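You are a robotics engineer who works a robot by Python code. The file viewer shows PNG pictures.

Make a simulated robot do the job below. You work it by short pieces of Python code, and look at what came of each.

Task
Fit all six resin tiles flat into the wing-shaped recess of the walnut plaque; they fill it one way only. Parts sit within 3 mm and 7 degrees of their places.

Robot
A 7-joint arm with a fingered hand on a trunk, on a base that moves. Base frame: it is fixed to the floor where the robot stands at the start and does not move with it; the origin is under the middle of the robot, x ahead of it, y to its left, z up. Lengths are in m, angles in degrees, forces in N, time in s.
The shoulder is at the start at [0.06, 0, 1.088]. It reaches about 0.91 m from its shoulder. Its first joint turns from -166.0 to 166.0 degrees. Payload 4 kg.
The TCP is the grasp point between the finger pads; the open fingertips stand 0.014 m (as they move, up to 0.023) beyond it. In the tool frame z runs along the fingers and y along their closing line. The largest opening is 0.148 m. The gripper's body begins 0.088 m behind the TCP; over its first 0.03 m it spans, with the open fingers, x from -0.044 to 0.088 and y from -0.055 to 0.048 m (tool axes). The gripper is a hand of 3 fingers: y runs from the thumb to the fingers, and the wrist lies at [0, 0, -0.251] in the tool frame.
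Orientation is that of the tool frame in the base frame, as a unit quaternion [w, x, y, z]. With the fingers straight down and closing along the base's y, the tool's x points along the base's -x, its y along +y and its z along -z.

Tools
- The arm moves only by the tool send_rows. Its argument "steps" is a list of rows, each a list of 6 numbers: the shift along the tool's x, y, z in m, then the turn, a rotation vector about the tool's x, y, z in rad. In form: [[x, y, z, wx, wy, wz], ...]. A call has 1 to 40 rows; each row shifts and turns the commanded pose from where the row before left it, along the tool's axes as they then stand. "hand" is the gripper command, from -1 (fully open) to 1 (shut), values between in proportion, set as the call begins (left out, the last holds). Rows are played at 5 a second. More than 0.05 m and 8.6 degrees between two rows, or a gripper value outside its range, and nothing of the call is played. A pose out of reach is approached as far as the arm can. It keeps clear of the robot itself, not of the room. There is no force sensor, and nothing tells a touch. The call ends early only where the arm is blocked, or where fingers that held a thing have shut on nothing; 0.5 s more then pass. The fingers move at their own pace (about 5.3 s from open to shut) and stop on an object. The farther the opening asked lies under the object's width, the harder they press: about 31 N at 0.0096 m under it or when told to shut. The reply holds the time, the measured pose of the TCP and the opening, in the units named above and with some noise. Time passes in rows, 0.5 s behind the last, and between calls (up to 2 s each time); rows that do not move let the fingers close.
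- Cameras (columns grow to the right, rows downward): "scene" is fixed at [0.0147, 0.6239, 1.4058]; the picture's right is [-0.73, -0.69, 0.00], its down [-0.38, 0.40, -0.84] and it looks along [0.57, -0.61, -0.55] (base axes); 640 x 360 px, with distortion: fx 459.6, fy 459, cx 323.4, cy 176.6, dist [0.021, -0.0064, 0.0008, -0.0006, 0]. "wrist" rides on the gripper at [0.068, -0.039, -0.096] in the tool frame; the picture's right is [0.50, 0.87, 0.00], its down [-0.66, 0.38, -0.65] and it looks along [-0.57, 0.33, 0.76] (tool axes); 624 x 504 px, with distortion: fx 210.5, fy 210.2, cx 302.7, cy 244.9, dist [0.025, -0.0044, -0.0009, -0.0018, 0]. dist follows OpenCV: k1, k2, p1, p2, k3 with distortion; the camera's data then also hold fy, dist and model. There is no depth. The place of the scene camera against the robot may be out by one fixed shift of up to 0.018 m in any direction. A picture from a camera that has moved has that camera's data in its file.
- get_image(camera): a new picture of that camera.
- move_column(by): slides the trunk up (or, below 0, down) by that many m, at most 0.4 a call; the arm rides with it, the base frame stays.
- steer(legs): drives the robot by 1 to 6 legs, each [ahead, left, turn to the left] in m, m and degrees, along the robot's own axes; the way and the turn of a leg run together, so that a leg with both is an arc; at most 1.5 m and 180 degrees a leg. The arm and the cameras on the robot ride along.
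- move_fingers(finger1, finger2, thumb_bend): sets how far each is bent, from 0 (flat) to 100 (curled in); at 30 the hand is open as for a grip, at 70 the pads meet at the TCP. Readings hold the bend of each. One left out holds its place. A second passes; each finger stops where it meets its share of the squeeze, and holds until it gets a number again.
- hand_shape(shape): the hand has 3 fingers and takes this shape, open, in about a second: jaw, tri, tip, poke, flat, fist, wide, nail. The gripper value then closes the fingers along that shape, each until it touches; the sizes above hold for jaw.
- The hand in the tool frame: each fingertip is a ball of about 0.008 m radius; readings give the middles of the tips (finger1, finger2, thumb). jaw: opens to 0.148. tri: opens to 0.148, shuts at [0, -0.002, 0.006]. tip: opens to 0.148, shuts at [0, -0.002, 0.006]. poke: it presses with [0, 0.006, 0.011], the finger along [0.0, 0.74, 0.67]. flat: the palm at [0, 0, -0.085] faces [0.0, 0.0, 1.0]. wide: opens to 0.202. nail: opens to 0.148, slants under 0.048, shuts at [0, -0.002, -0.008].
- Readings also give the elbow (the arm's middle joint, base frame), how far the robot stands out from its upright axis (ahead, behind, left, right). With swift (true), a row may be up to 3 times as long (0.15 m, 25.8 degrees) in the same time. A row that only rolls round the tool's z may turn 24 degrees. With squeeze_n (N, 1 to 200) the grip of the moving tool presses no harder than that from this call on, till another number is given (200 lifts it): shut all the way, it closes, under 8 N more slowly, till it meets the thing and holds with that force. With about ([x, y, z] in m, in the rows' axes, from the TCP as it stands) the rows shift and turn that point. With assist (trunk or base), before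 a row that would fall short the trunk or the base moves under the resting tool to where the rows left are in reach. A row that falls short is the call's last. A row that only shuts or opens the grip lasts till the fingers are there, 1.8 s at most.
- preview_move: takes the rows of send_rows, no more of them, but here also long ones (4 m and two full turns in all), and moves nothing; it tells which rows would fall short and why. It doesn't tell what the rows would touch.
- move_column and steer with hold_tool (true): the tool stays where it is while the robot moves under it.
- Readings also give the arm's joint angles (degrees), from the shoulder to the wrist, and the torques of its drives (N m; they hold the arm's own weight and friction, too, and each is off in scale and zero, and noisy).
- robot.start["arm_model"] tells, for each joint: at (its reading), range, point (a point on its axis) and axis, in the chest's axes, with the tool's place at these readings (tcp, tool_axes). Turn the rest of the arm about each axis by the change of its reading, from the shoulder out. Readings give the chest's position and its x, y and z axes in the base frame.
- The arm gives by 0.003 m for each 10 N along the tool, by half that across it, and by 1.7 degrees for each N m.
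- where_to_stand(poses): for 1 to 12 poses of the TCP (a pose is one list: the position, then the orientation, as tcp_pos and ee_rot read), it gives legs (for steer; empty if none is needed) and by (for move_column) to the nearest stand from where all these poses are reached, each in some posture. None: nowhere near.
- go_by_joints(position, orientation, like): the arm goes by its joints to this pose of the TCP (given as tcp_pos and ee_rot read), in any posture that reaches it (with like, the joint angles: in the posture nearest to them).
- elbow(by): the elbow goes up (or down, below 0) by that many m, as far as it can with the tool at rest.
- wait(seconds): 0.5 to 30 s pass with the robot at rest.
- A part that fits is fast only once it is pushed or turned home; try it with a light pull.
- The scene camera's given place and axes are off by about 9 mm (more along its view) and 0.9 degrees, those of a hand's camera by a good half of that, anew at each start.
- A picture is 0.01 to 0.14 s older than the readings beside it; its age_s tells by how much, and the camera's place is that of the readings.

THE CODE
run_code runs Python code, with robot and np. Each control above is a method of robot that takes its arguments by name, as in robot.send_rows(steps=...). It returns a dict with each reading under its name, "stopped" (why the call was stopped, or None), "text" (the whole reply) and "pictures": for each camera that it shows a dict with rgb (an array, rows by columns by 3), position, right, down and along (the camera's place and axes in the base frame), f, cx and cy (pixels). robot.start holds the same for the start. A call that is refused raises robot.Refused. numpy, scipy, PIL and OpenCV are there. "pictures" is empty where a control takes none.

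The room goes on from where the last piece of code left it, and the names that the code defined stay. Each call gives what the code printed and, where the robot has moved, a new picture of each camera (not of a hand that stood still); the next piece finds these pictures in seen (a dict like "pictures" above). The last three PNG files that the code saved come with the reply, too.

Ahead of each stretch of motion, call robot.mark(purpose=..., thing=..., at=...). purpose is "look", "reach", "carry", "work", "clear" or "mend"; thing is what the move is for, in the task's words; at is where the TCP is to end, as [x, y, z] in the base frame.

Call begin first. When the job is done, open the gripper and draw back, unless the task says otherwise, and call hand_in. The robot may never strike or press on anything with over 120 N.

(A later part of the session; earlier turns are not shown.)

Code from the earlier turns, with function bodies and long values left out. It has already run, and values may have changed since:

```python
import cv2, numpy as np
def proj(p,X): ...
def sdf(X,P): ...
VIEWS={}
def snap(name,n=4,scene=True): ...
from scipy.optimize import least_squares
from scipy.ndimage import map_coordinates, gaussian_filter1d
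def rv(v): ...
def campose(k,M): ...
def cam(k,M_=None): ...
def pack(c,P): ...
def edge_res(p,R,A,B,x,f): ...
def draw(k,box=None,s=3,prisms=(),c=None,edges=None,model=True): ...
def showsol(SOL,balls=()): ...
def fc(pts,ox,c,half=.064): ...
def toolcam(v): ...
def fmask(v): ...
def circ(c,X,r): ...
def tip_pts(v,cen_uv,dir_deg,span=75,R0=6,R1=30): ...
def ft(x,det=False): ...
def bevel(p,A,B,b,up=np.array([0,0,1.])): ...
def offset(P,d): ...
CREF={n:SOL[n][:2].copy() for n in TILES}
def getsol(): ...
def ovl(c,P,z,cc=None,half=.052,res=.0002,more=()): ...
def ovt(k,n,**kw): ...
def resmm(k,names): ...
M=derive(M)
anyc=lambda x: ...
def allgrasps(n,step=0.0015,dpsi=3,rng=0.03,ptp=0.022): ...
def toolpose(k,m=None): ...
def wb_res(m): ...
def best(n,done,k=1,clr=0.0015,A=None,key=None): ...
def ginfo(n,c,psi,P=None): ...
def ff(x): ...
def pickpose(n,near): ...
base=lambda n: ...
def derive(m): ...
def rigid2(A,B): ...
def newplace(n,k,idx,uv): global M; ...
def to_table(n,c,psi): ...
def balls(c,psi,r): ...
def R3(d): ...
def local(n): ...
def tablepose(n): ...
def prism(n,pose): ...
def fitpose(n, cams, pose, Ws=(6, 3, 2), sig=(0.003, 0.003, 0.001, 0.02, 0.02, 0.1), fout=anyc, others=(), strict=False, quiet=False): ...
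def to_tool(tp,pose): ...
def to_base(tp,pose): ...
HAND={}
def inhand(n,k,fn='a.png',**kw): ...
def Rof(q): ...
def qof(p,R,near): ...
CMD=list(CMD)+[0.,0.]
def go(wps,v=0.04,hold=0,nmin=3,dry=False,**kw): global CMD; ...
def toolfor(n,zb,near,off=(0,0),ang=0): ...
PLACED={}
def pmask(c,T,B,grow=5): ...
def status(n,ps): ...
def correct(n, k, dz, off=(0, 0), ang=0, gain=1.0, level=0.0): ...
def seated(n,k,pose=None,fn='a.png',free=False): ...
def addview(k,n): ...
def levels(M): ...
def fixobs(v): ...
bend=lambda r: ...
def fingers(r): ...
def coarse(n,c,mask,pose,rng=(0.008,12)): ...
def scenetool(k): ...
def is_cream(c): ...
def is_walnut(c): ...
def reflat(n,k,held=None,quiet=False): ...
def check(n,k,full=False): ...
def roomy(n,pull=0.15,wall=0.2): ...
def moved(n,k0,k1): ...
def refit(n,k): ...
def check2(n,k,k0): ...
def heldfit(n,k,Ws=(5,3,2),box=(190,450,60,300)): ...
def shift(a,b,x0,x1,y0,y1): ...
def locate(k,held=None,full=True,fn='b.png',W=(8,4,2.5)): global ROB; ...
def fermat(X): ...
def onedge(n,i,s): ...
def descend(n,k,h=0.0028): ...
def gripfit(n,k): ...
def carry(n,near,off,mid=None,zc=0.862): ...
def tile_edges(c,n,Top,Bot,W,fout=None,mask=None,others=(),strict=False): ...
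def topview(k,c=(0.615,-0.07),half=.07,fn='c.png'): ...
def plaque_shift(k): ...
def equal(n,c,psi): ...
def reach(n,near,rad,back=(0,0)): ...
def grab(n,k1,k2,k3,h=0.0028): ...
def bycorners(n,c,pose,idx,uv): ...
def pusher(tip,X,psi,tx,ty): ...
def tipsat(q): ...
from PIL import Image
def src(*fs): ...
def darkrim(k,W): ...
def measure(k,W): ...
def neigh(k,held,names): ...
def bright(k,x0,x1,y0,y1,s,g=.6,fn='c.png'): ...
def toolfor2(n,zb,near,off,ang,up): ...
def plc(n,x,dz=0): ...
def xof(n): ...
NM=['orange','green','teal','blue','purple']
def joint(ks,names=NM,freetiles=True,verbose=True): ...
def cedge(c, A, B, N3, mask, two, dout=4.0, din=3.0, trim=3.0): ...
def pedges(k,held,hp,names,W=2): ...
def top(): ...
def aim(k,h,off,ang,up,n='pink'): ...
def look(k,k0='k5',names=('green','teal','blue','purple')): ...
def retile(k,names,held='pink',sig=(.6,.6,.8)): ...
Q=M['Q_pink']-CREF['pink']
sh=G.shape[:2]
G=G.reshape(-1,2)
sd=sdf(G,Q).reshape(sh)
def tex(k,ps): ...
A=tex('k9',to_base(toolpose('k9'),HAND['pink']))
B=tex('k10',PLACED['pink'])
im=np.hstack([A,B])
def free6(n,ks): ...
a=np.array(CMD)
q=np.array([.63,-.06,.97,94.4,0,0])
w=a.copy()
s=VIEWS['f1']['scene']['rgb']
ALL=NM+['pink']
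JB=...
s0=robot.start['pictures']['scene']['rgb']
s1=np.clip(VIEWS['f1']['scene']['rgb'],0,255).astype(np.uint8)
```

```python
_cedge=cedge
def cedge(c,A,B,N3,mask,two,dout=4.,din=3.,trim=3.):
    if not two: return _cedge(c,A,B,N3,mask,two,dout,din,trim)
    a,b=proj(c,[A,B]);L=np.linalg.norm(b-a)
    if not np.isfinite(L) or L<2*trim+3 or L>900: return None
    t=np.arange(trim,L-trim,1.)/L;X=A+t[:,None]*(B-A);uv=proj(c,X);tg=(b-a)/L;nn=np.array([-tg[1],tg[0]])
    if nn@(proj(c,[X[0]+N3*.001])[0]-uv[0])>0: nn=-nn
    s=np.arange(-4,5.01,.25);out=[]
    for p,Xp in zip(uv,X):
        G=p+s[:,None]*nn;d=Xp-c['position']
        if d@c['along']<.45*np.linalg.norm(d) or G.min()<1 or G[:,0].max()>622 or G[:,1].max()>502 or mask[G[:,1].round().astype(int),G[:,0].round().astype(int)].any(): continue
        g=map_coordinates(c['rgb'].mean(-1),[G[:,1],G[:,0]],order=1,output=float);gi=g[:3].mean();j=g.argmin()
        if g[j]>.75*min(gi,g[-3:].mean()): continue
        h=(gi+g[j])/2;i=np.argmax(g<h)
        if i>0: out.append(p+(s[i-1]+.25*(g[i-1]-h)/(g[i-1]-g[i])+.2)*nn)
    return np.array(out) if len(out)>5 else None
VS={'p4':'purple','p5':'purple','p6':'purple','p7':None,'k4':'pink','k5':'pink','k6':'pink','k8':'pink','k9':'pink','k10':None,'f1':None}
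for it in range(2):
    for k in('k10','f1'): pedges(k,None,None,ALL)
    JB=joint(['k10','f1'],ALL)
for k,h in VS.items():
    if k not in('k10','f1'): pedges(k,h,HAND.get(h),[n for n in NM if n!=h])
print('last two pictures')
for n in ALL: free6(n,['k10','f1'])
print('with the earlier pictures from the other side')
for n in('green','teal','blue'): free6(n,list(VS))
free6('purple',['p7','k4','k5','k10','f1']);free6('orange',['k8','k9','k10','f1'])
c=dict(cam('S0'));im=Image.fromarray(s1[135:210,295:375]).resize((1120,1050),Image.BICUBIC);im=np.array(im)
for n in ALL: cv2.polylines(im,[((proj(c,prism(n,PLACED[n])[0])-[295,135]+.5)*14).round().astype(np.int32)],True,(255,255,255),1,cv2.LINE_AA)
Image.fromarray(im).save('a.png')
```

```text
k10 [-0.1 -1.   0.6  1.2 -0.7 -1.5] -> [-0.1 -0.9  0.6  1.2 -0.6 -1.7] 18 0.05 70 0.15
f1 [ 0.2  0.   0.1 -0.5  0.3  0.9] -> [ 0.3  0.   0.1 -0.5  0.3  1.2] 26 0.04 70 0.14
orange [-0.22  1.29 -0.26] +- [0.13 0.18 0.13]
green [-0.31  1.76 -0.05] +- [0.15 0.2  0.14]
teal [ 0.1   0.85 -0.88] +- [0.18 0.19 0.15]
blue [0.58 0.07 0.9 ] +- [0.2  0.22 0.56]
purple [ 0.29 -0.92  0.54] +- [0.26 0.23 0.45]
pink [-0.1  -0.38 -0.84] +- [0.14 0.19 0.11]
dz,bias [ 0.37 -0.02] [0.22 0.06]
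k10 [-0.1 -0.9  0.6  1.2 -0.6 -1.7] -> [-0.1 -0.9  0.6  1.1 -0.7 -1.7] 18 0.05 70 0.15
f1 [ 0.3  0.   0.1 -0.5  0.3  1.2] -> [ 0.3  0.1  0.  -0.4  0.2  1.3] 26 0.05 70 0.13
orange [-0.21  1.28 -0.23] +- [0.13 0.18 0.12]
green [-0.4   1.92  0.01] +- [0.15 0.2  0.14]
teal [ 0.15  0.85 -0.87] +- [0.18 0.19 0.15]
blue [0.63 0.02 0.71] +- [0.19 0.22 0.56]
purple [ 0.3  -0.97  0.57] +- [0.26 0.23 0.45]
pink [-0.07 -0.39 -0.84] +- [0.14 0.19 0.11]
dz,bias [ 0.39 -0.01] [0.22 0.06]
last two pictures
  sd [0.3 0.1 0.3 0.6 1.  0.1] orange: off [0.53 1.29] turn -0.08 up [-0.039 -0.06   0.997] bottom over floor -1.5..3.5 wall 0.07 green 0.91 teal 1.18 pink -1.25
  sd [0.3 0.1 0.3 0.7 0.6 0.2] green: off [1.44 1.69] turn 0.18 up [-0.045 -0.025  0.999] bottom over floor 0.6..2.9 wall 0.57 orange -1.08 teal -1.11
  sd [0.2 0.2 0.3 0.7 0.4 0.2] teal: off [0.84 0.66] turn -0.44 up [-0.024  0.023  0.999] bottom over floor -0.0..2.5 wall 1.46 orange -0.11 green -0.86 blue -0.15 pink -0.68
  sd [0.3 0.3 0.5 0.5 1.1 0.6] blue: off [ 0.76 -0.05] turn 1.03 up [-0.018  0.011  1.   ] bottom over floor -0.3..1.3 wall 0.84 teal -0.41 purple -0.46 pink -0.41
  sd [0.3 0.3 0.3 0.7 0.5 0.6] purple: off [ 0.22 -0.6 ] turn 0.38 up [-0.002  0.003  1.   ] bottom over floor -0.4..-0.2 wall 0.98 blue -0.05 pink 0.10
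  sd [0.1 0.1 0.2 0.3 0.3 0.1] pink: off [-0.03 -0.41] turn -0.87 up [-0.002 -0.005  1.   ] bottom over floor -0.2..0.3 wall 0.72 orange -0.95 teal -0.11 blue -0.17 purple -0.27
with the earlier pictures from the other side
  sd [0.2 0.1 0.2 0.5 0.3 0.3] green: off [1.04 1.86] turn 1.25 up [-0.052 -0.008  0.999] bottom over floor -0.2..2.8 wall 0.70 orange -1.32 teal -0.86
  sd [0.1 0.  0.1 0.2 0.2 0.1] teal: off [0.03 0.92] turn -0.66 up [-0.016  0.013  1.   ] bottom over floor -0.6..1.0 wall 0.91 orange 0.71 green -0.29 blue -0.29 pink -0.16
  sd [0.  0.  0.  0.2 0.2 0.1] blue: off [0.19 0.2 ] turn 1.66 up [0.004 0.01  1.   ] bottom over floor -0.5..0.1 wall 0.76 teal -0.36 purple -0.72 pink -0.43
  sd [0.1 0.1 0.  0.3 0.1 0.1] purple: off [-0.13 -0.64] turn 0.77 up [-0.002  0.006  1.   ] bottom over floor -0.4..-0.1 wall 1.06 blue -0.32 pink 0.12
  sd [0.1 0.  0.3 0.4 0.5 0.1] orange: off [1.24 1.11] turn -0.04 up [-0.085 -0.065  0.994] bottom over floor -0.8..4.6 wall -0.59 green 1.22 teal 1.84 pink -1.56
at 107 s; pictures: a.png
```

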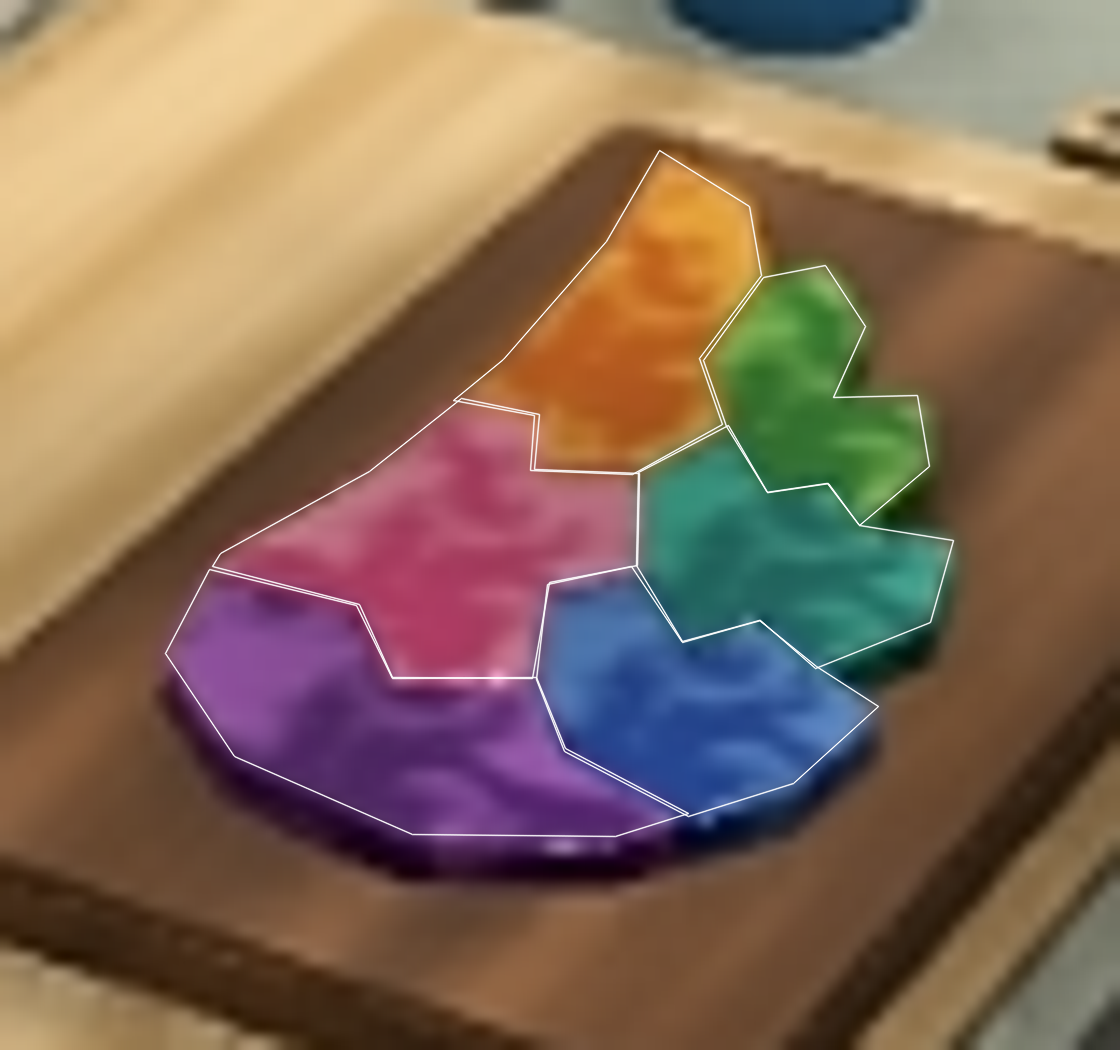

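```python
T=prism('green',PLACED['green'])[0];N3=np.cross([0,0,1.],T[1]-T[0]);N3/=np.linalg.norm(N3);print('normal points out:',sdf(((T[0]+T[1])/2+N3*.001)[None,:2],T[:,:2])>0)
def pedges(k,held,hp,names,W=2):
    v=VIEWS[k];c=cam(k);m=v['fm'].copy();E=[]
    if held: m|=pmask(toolcam(v),*prism(held,hp),1)
    for n in names:
        T,B=prism(n,plc(n,xof(n)))
        for i in range(len(T)):
            j=(i+1)%len(T);N3=np.cross([0,0,1.],T[j]-T[i]);N3/=np.linalg.norm(N3);d=T[[i,j]]-c['position']
            if (c['position']-T[i])@N3>-.001 or (d@c['along']/np.linalg.norm(d,axis=1)).min()<.4: continue
            o=((T[i]+T[j])/2+N3*.003)[None,:2];two=any(sdf(o,prism(q,PLACED[q])[0][:,:2])[0]<0 for q in names if q!=n)
            P=_cedge(c,T[i],T[j],-N3,m,two,5. if two else 3.)
            if P is not None: E.append((n,i,1,P))
    v['pe']=E;v['po']=[(n,i,x,w) for n,i,lv,P in E for x,w in pack(c,P)]
for n in ALL: PLACED[n]=plc(n,np.zeros(3))
for it in range(3):
    for k in('k10','f1'): pedges(k,None,None,ALL)
    JB=joint(['k10','f1'],ALL)
for n in ALL: free6(n,['k10','f1'])
draw('k10',(200,500,0,310),4,[],edges=VIEWS['k10']['pe'],model=False).save('a.png')
```

```text
normal points out: [ True]
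k10 [-0.1 -0.9  0.6  1.1 -0.7 -1.7] -> [ 0.  -0.9  0.7  1.  -0.9  0.5] 18 0.04 68 0.07
f1 [ 0.3  0.1  0.  -0.4  0.2  1.3] -> [-0.1 -0.1  0.3 -0.6  0.  -0.8] 26 0.03 64 0.11
orange [-0.1  -0.25 -0.19] +- [0.12 0.18 0.1 ]
green [ 0.1   0.65 -0.19] +- [0.15 0.21 0.17]
teal [ 0.11  0.3  -0.47] +- [0.16 0.18 0.12]
blue [ 0.11 -0.29  0.14] +- [0.18 0.21 0.39]
purple [ 0.14 -0.54  0.28] +- [0.26 0.22 0.45]
pink [-0.41 -0.14 -0.8 ] +- [0.14 0.19 0.11]
dz,bias [0.18 0.01] [0.21 0.05]
k10 [ 0.  -0.9  0.7  1.  -0.9  0.5] -> [ 0.  -0.9  0.7  0.9 -0.9  0.5] 18 0.04 70 0.07
f1 [-0.1 -0.1  0.3 -0.6  0.  -0.8] -> [-0.2 -0.2  0.3 -0.5 -0.1 -0.9] 26 0.04 66 0.09
orange [-0.12 -0.32 -0.23] +- [0.12 0.18 0.1 ]
green [ 0.1   0.87 -0.31] +- [0.14 0.19 0.14]
teal [ 0.13  0.3  -0.54] +- [0.16 0.18 0.12]
blue [ 0.16 -0.38  0.22] +- [0.18 0.21 0.38]
purple [ 0.15 -0.66  0.41] +- [0.26 0.22 0.45]
pink [-0.41 -0.17 -0.82] +- [0.14 0.18 0.11]
dz,bias [ 0.19 -0.  ] [0.21 0.05]
k10 [ 0.  -0.9  0.7  0.9 -0.9  0.5] -> [ 0.  -0.9  0.7  0.8 -0.9  0.5] 18 0.04 70 0.07
f1 [-0.2 -0.2  0.3 -0.5 -0.1 -0.9] -> [-0.2 -0.2  0.2 -0.5 -0.1 -0.9] 26 0.04 66 0.09
orange [-0.12 -0.33 -0.24] +- [0.12 0.18 0.1 ]
green [ 0.11  0.9  -0.34] +- [0.14 0.19 0.14]
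teal [ 0.14  0.29 -0.54] +- [0.16 0.18 0.12]
blue [ 0.19 -0.4   0.25] +- [0.18 0.21 0.38]
purple [ 0.14 -0.7   0.46] +- [0.26 0.22 0.45]
pink [-0.4  -0.18 -0.82] +- [0.14 0.18 0.11]
dz,bias [0.2 0. ] [0.21 0.05]
  sd [0.2 0.1 0.2 0.5 0.7 0.1] orange: off [ 0.15 -0.3 ] turn -0.17 up [-0.023 -0.005  1.   ] bottom over floor -0.4..0.9 wall 0.74 green -0.05 teal 0.97 pink -0.21
  sd [0.3 0.1 0.3 1.  0.6 0.4] green: off [0.68 0.95] turn 0.12 up [-0.022 -0.008  1.   ] bottom over floor -0.0..1.1 wall 0.93 orange -0.65 teal -0.39
  sd [0.2 0.1 0.2 0.6 0.5 0.1] teal: off [0.27 0.1 ] turn -0.49 up [0.008 0.007 1.   ] bottom over floor 0.1..0.6 wall 1.22 orange 0.61 green -0.20 blue 0.01 pink 0.02
  sd [0.3 0.3 0.5 0.5 1.  0.4] blue: off [ 0.07 -0.31] turn 0.21 up [ 0.007 -0.001  1.   ] bottom over floor -0.5..-0.0 wall 0.76 teal -0.11 purple 0.07 pink -0.06
  sd [0.3 0.3 0.3 0.7 0.4 0.6] purple: off [ 0.11 -0.6 ] turn 0.30 up [-0.003  0.006  1.   ] bottom over floor -0.3..0.2 wall 1.12 blue 0.42 pink -0.18
  sd [0.1 0.1 0.2 0.3 0.3 0.1] pink: off [-0.42 -0.11] turn -0.87 up [-0.002 -0.006  1.   ] bottom over floor -0.3..0.2 wall 1.11 orange -0.04 teal 0.02 blue -0.28 purple -0.40
at 107 s; pictures: a.png
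```

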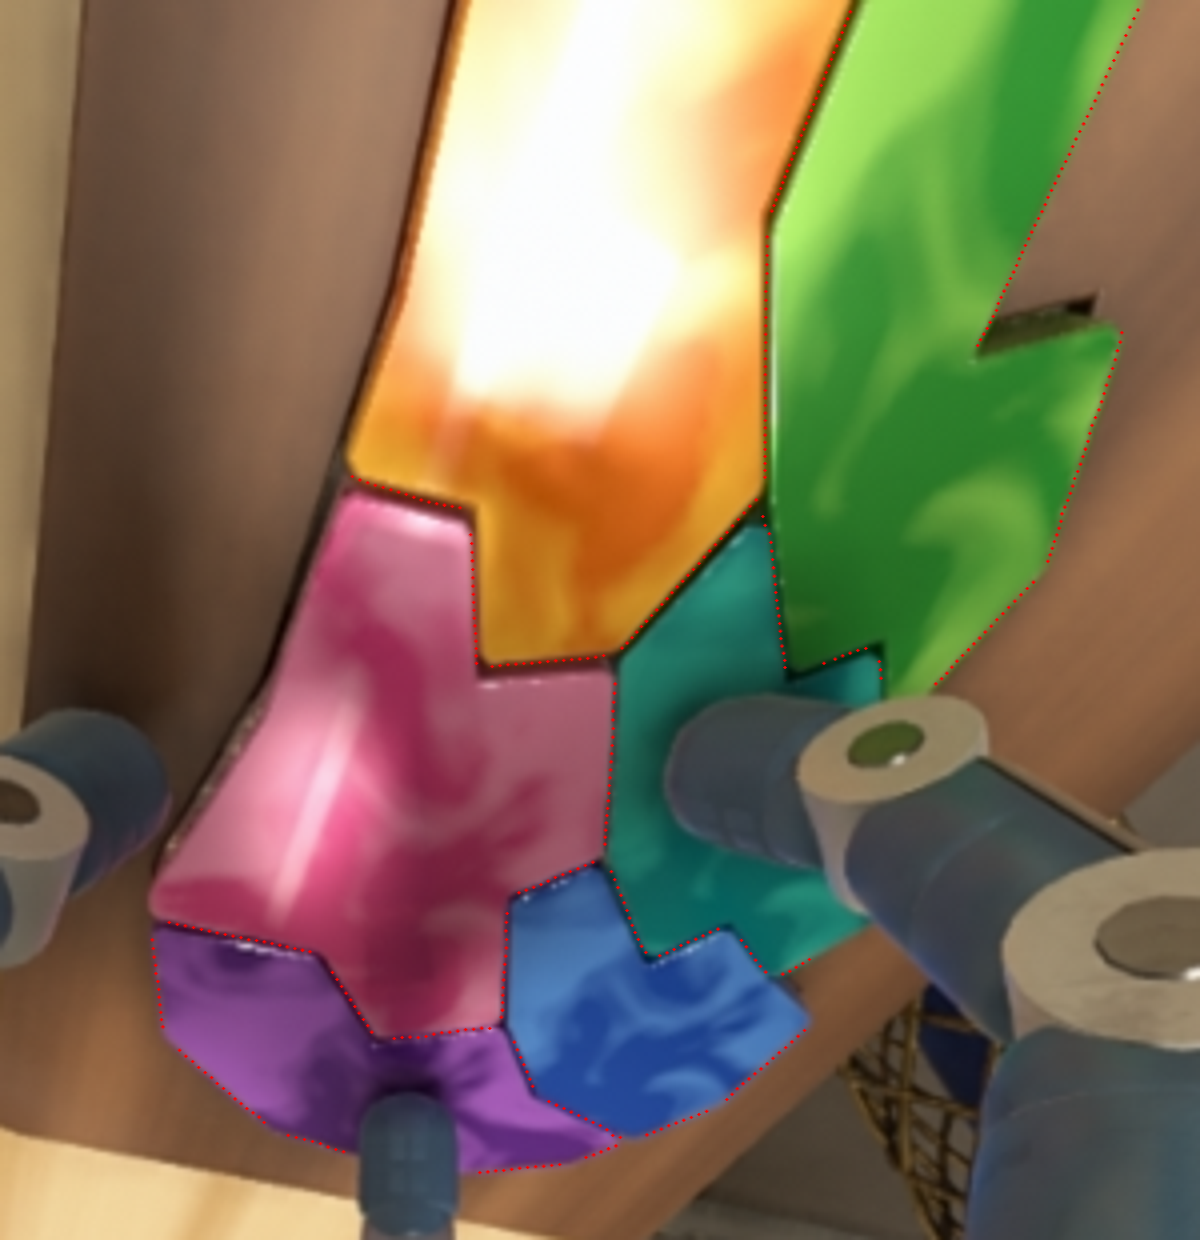

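Request:
hand_in()

```text
Handed in.
```

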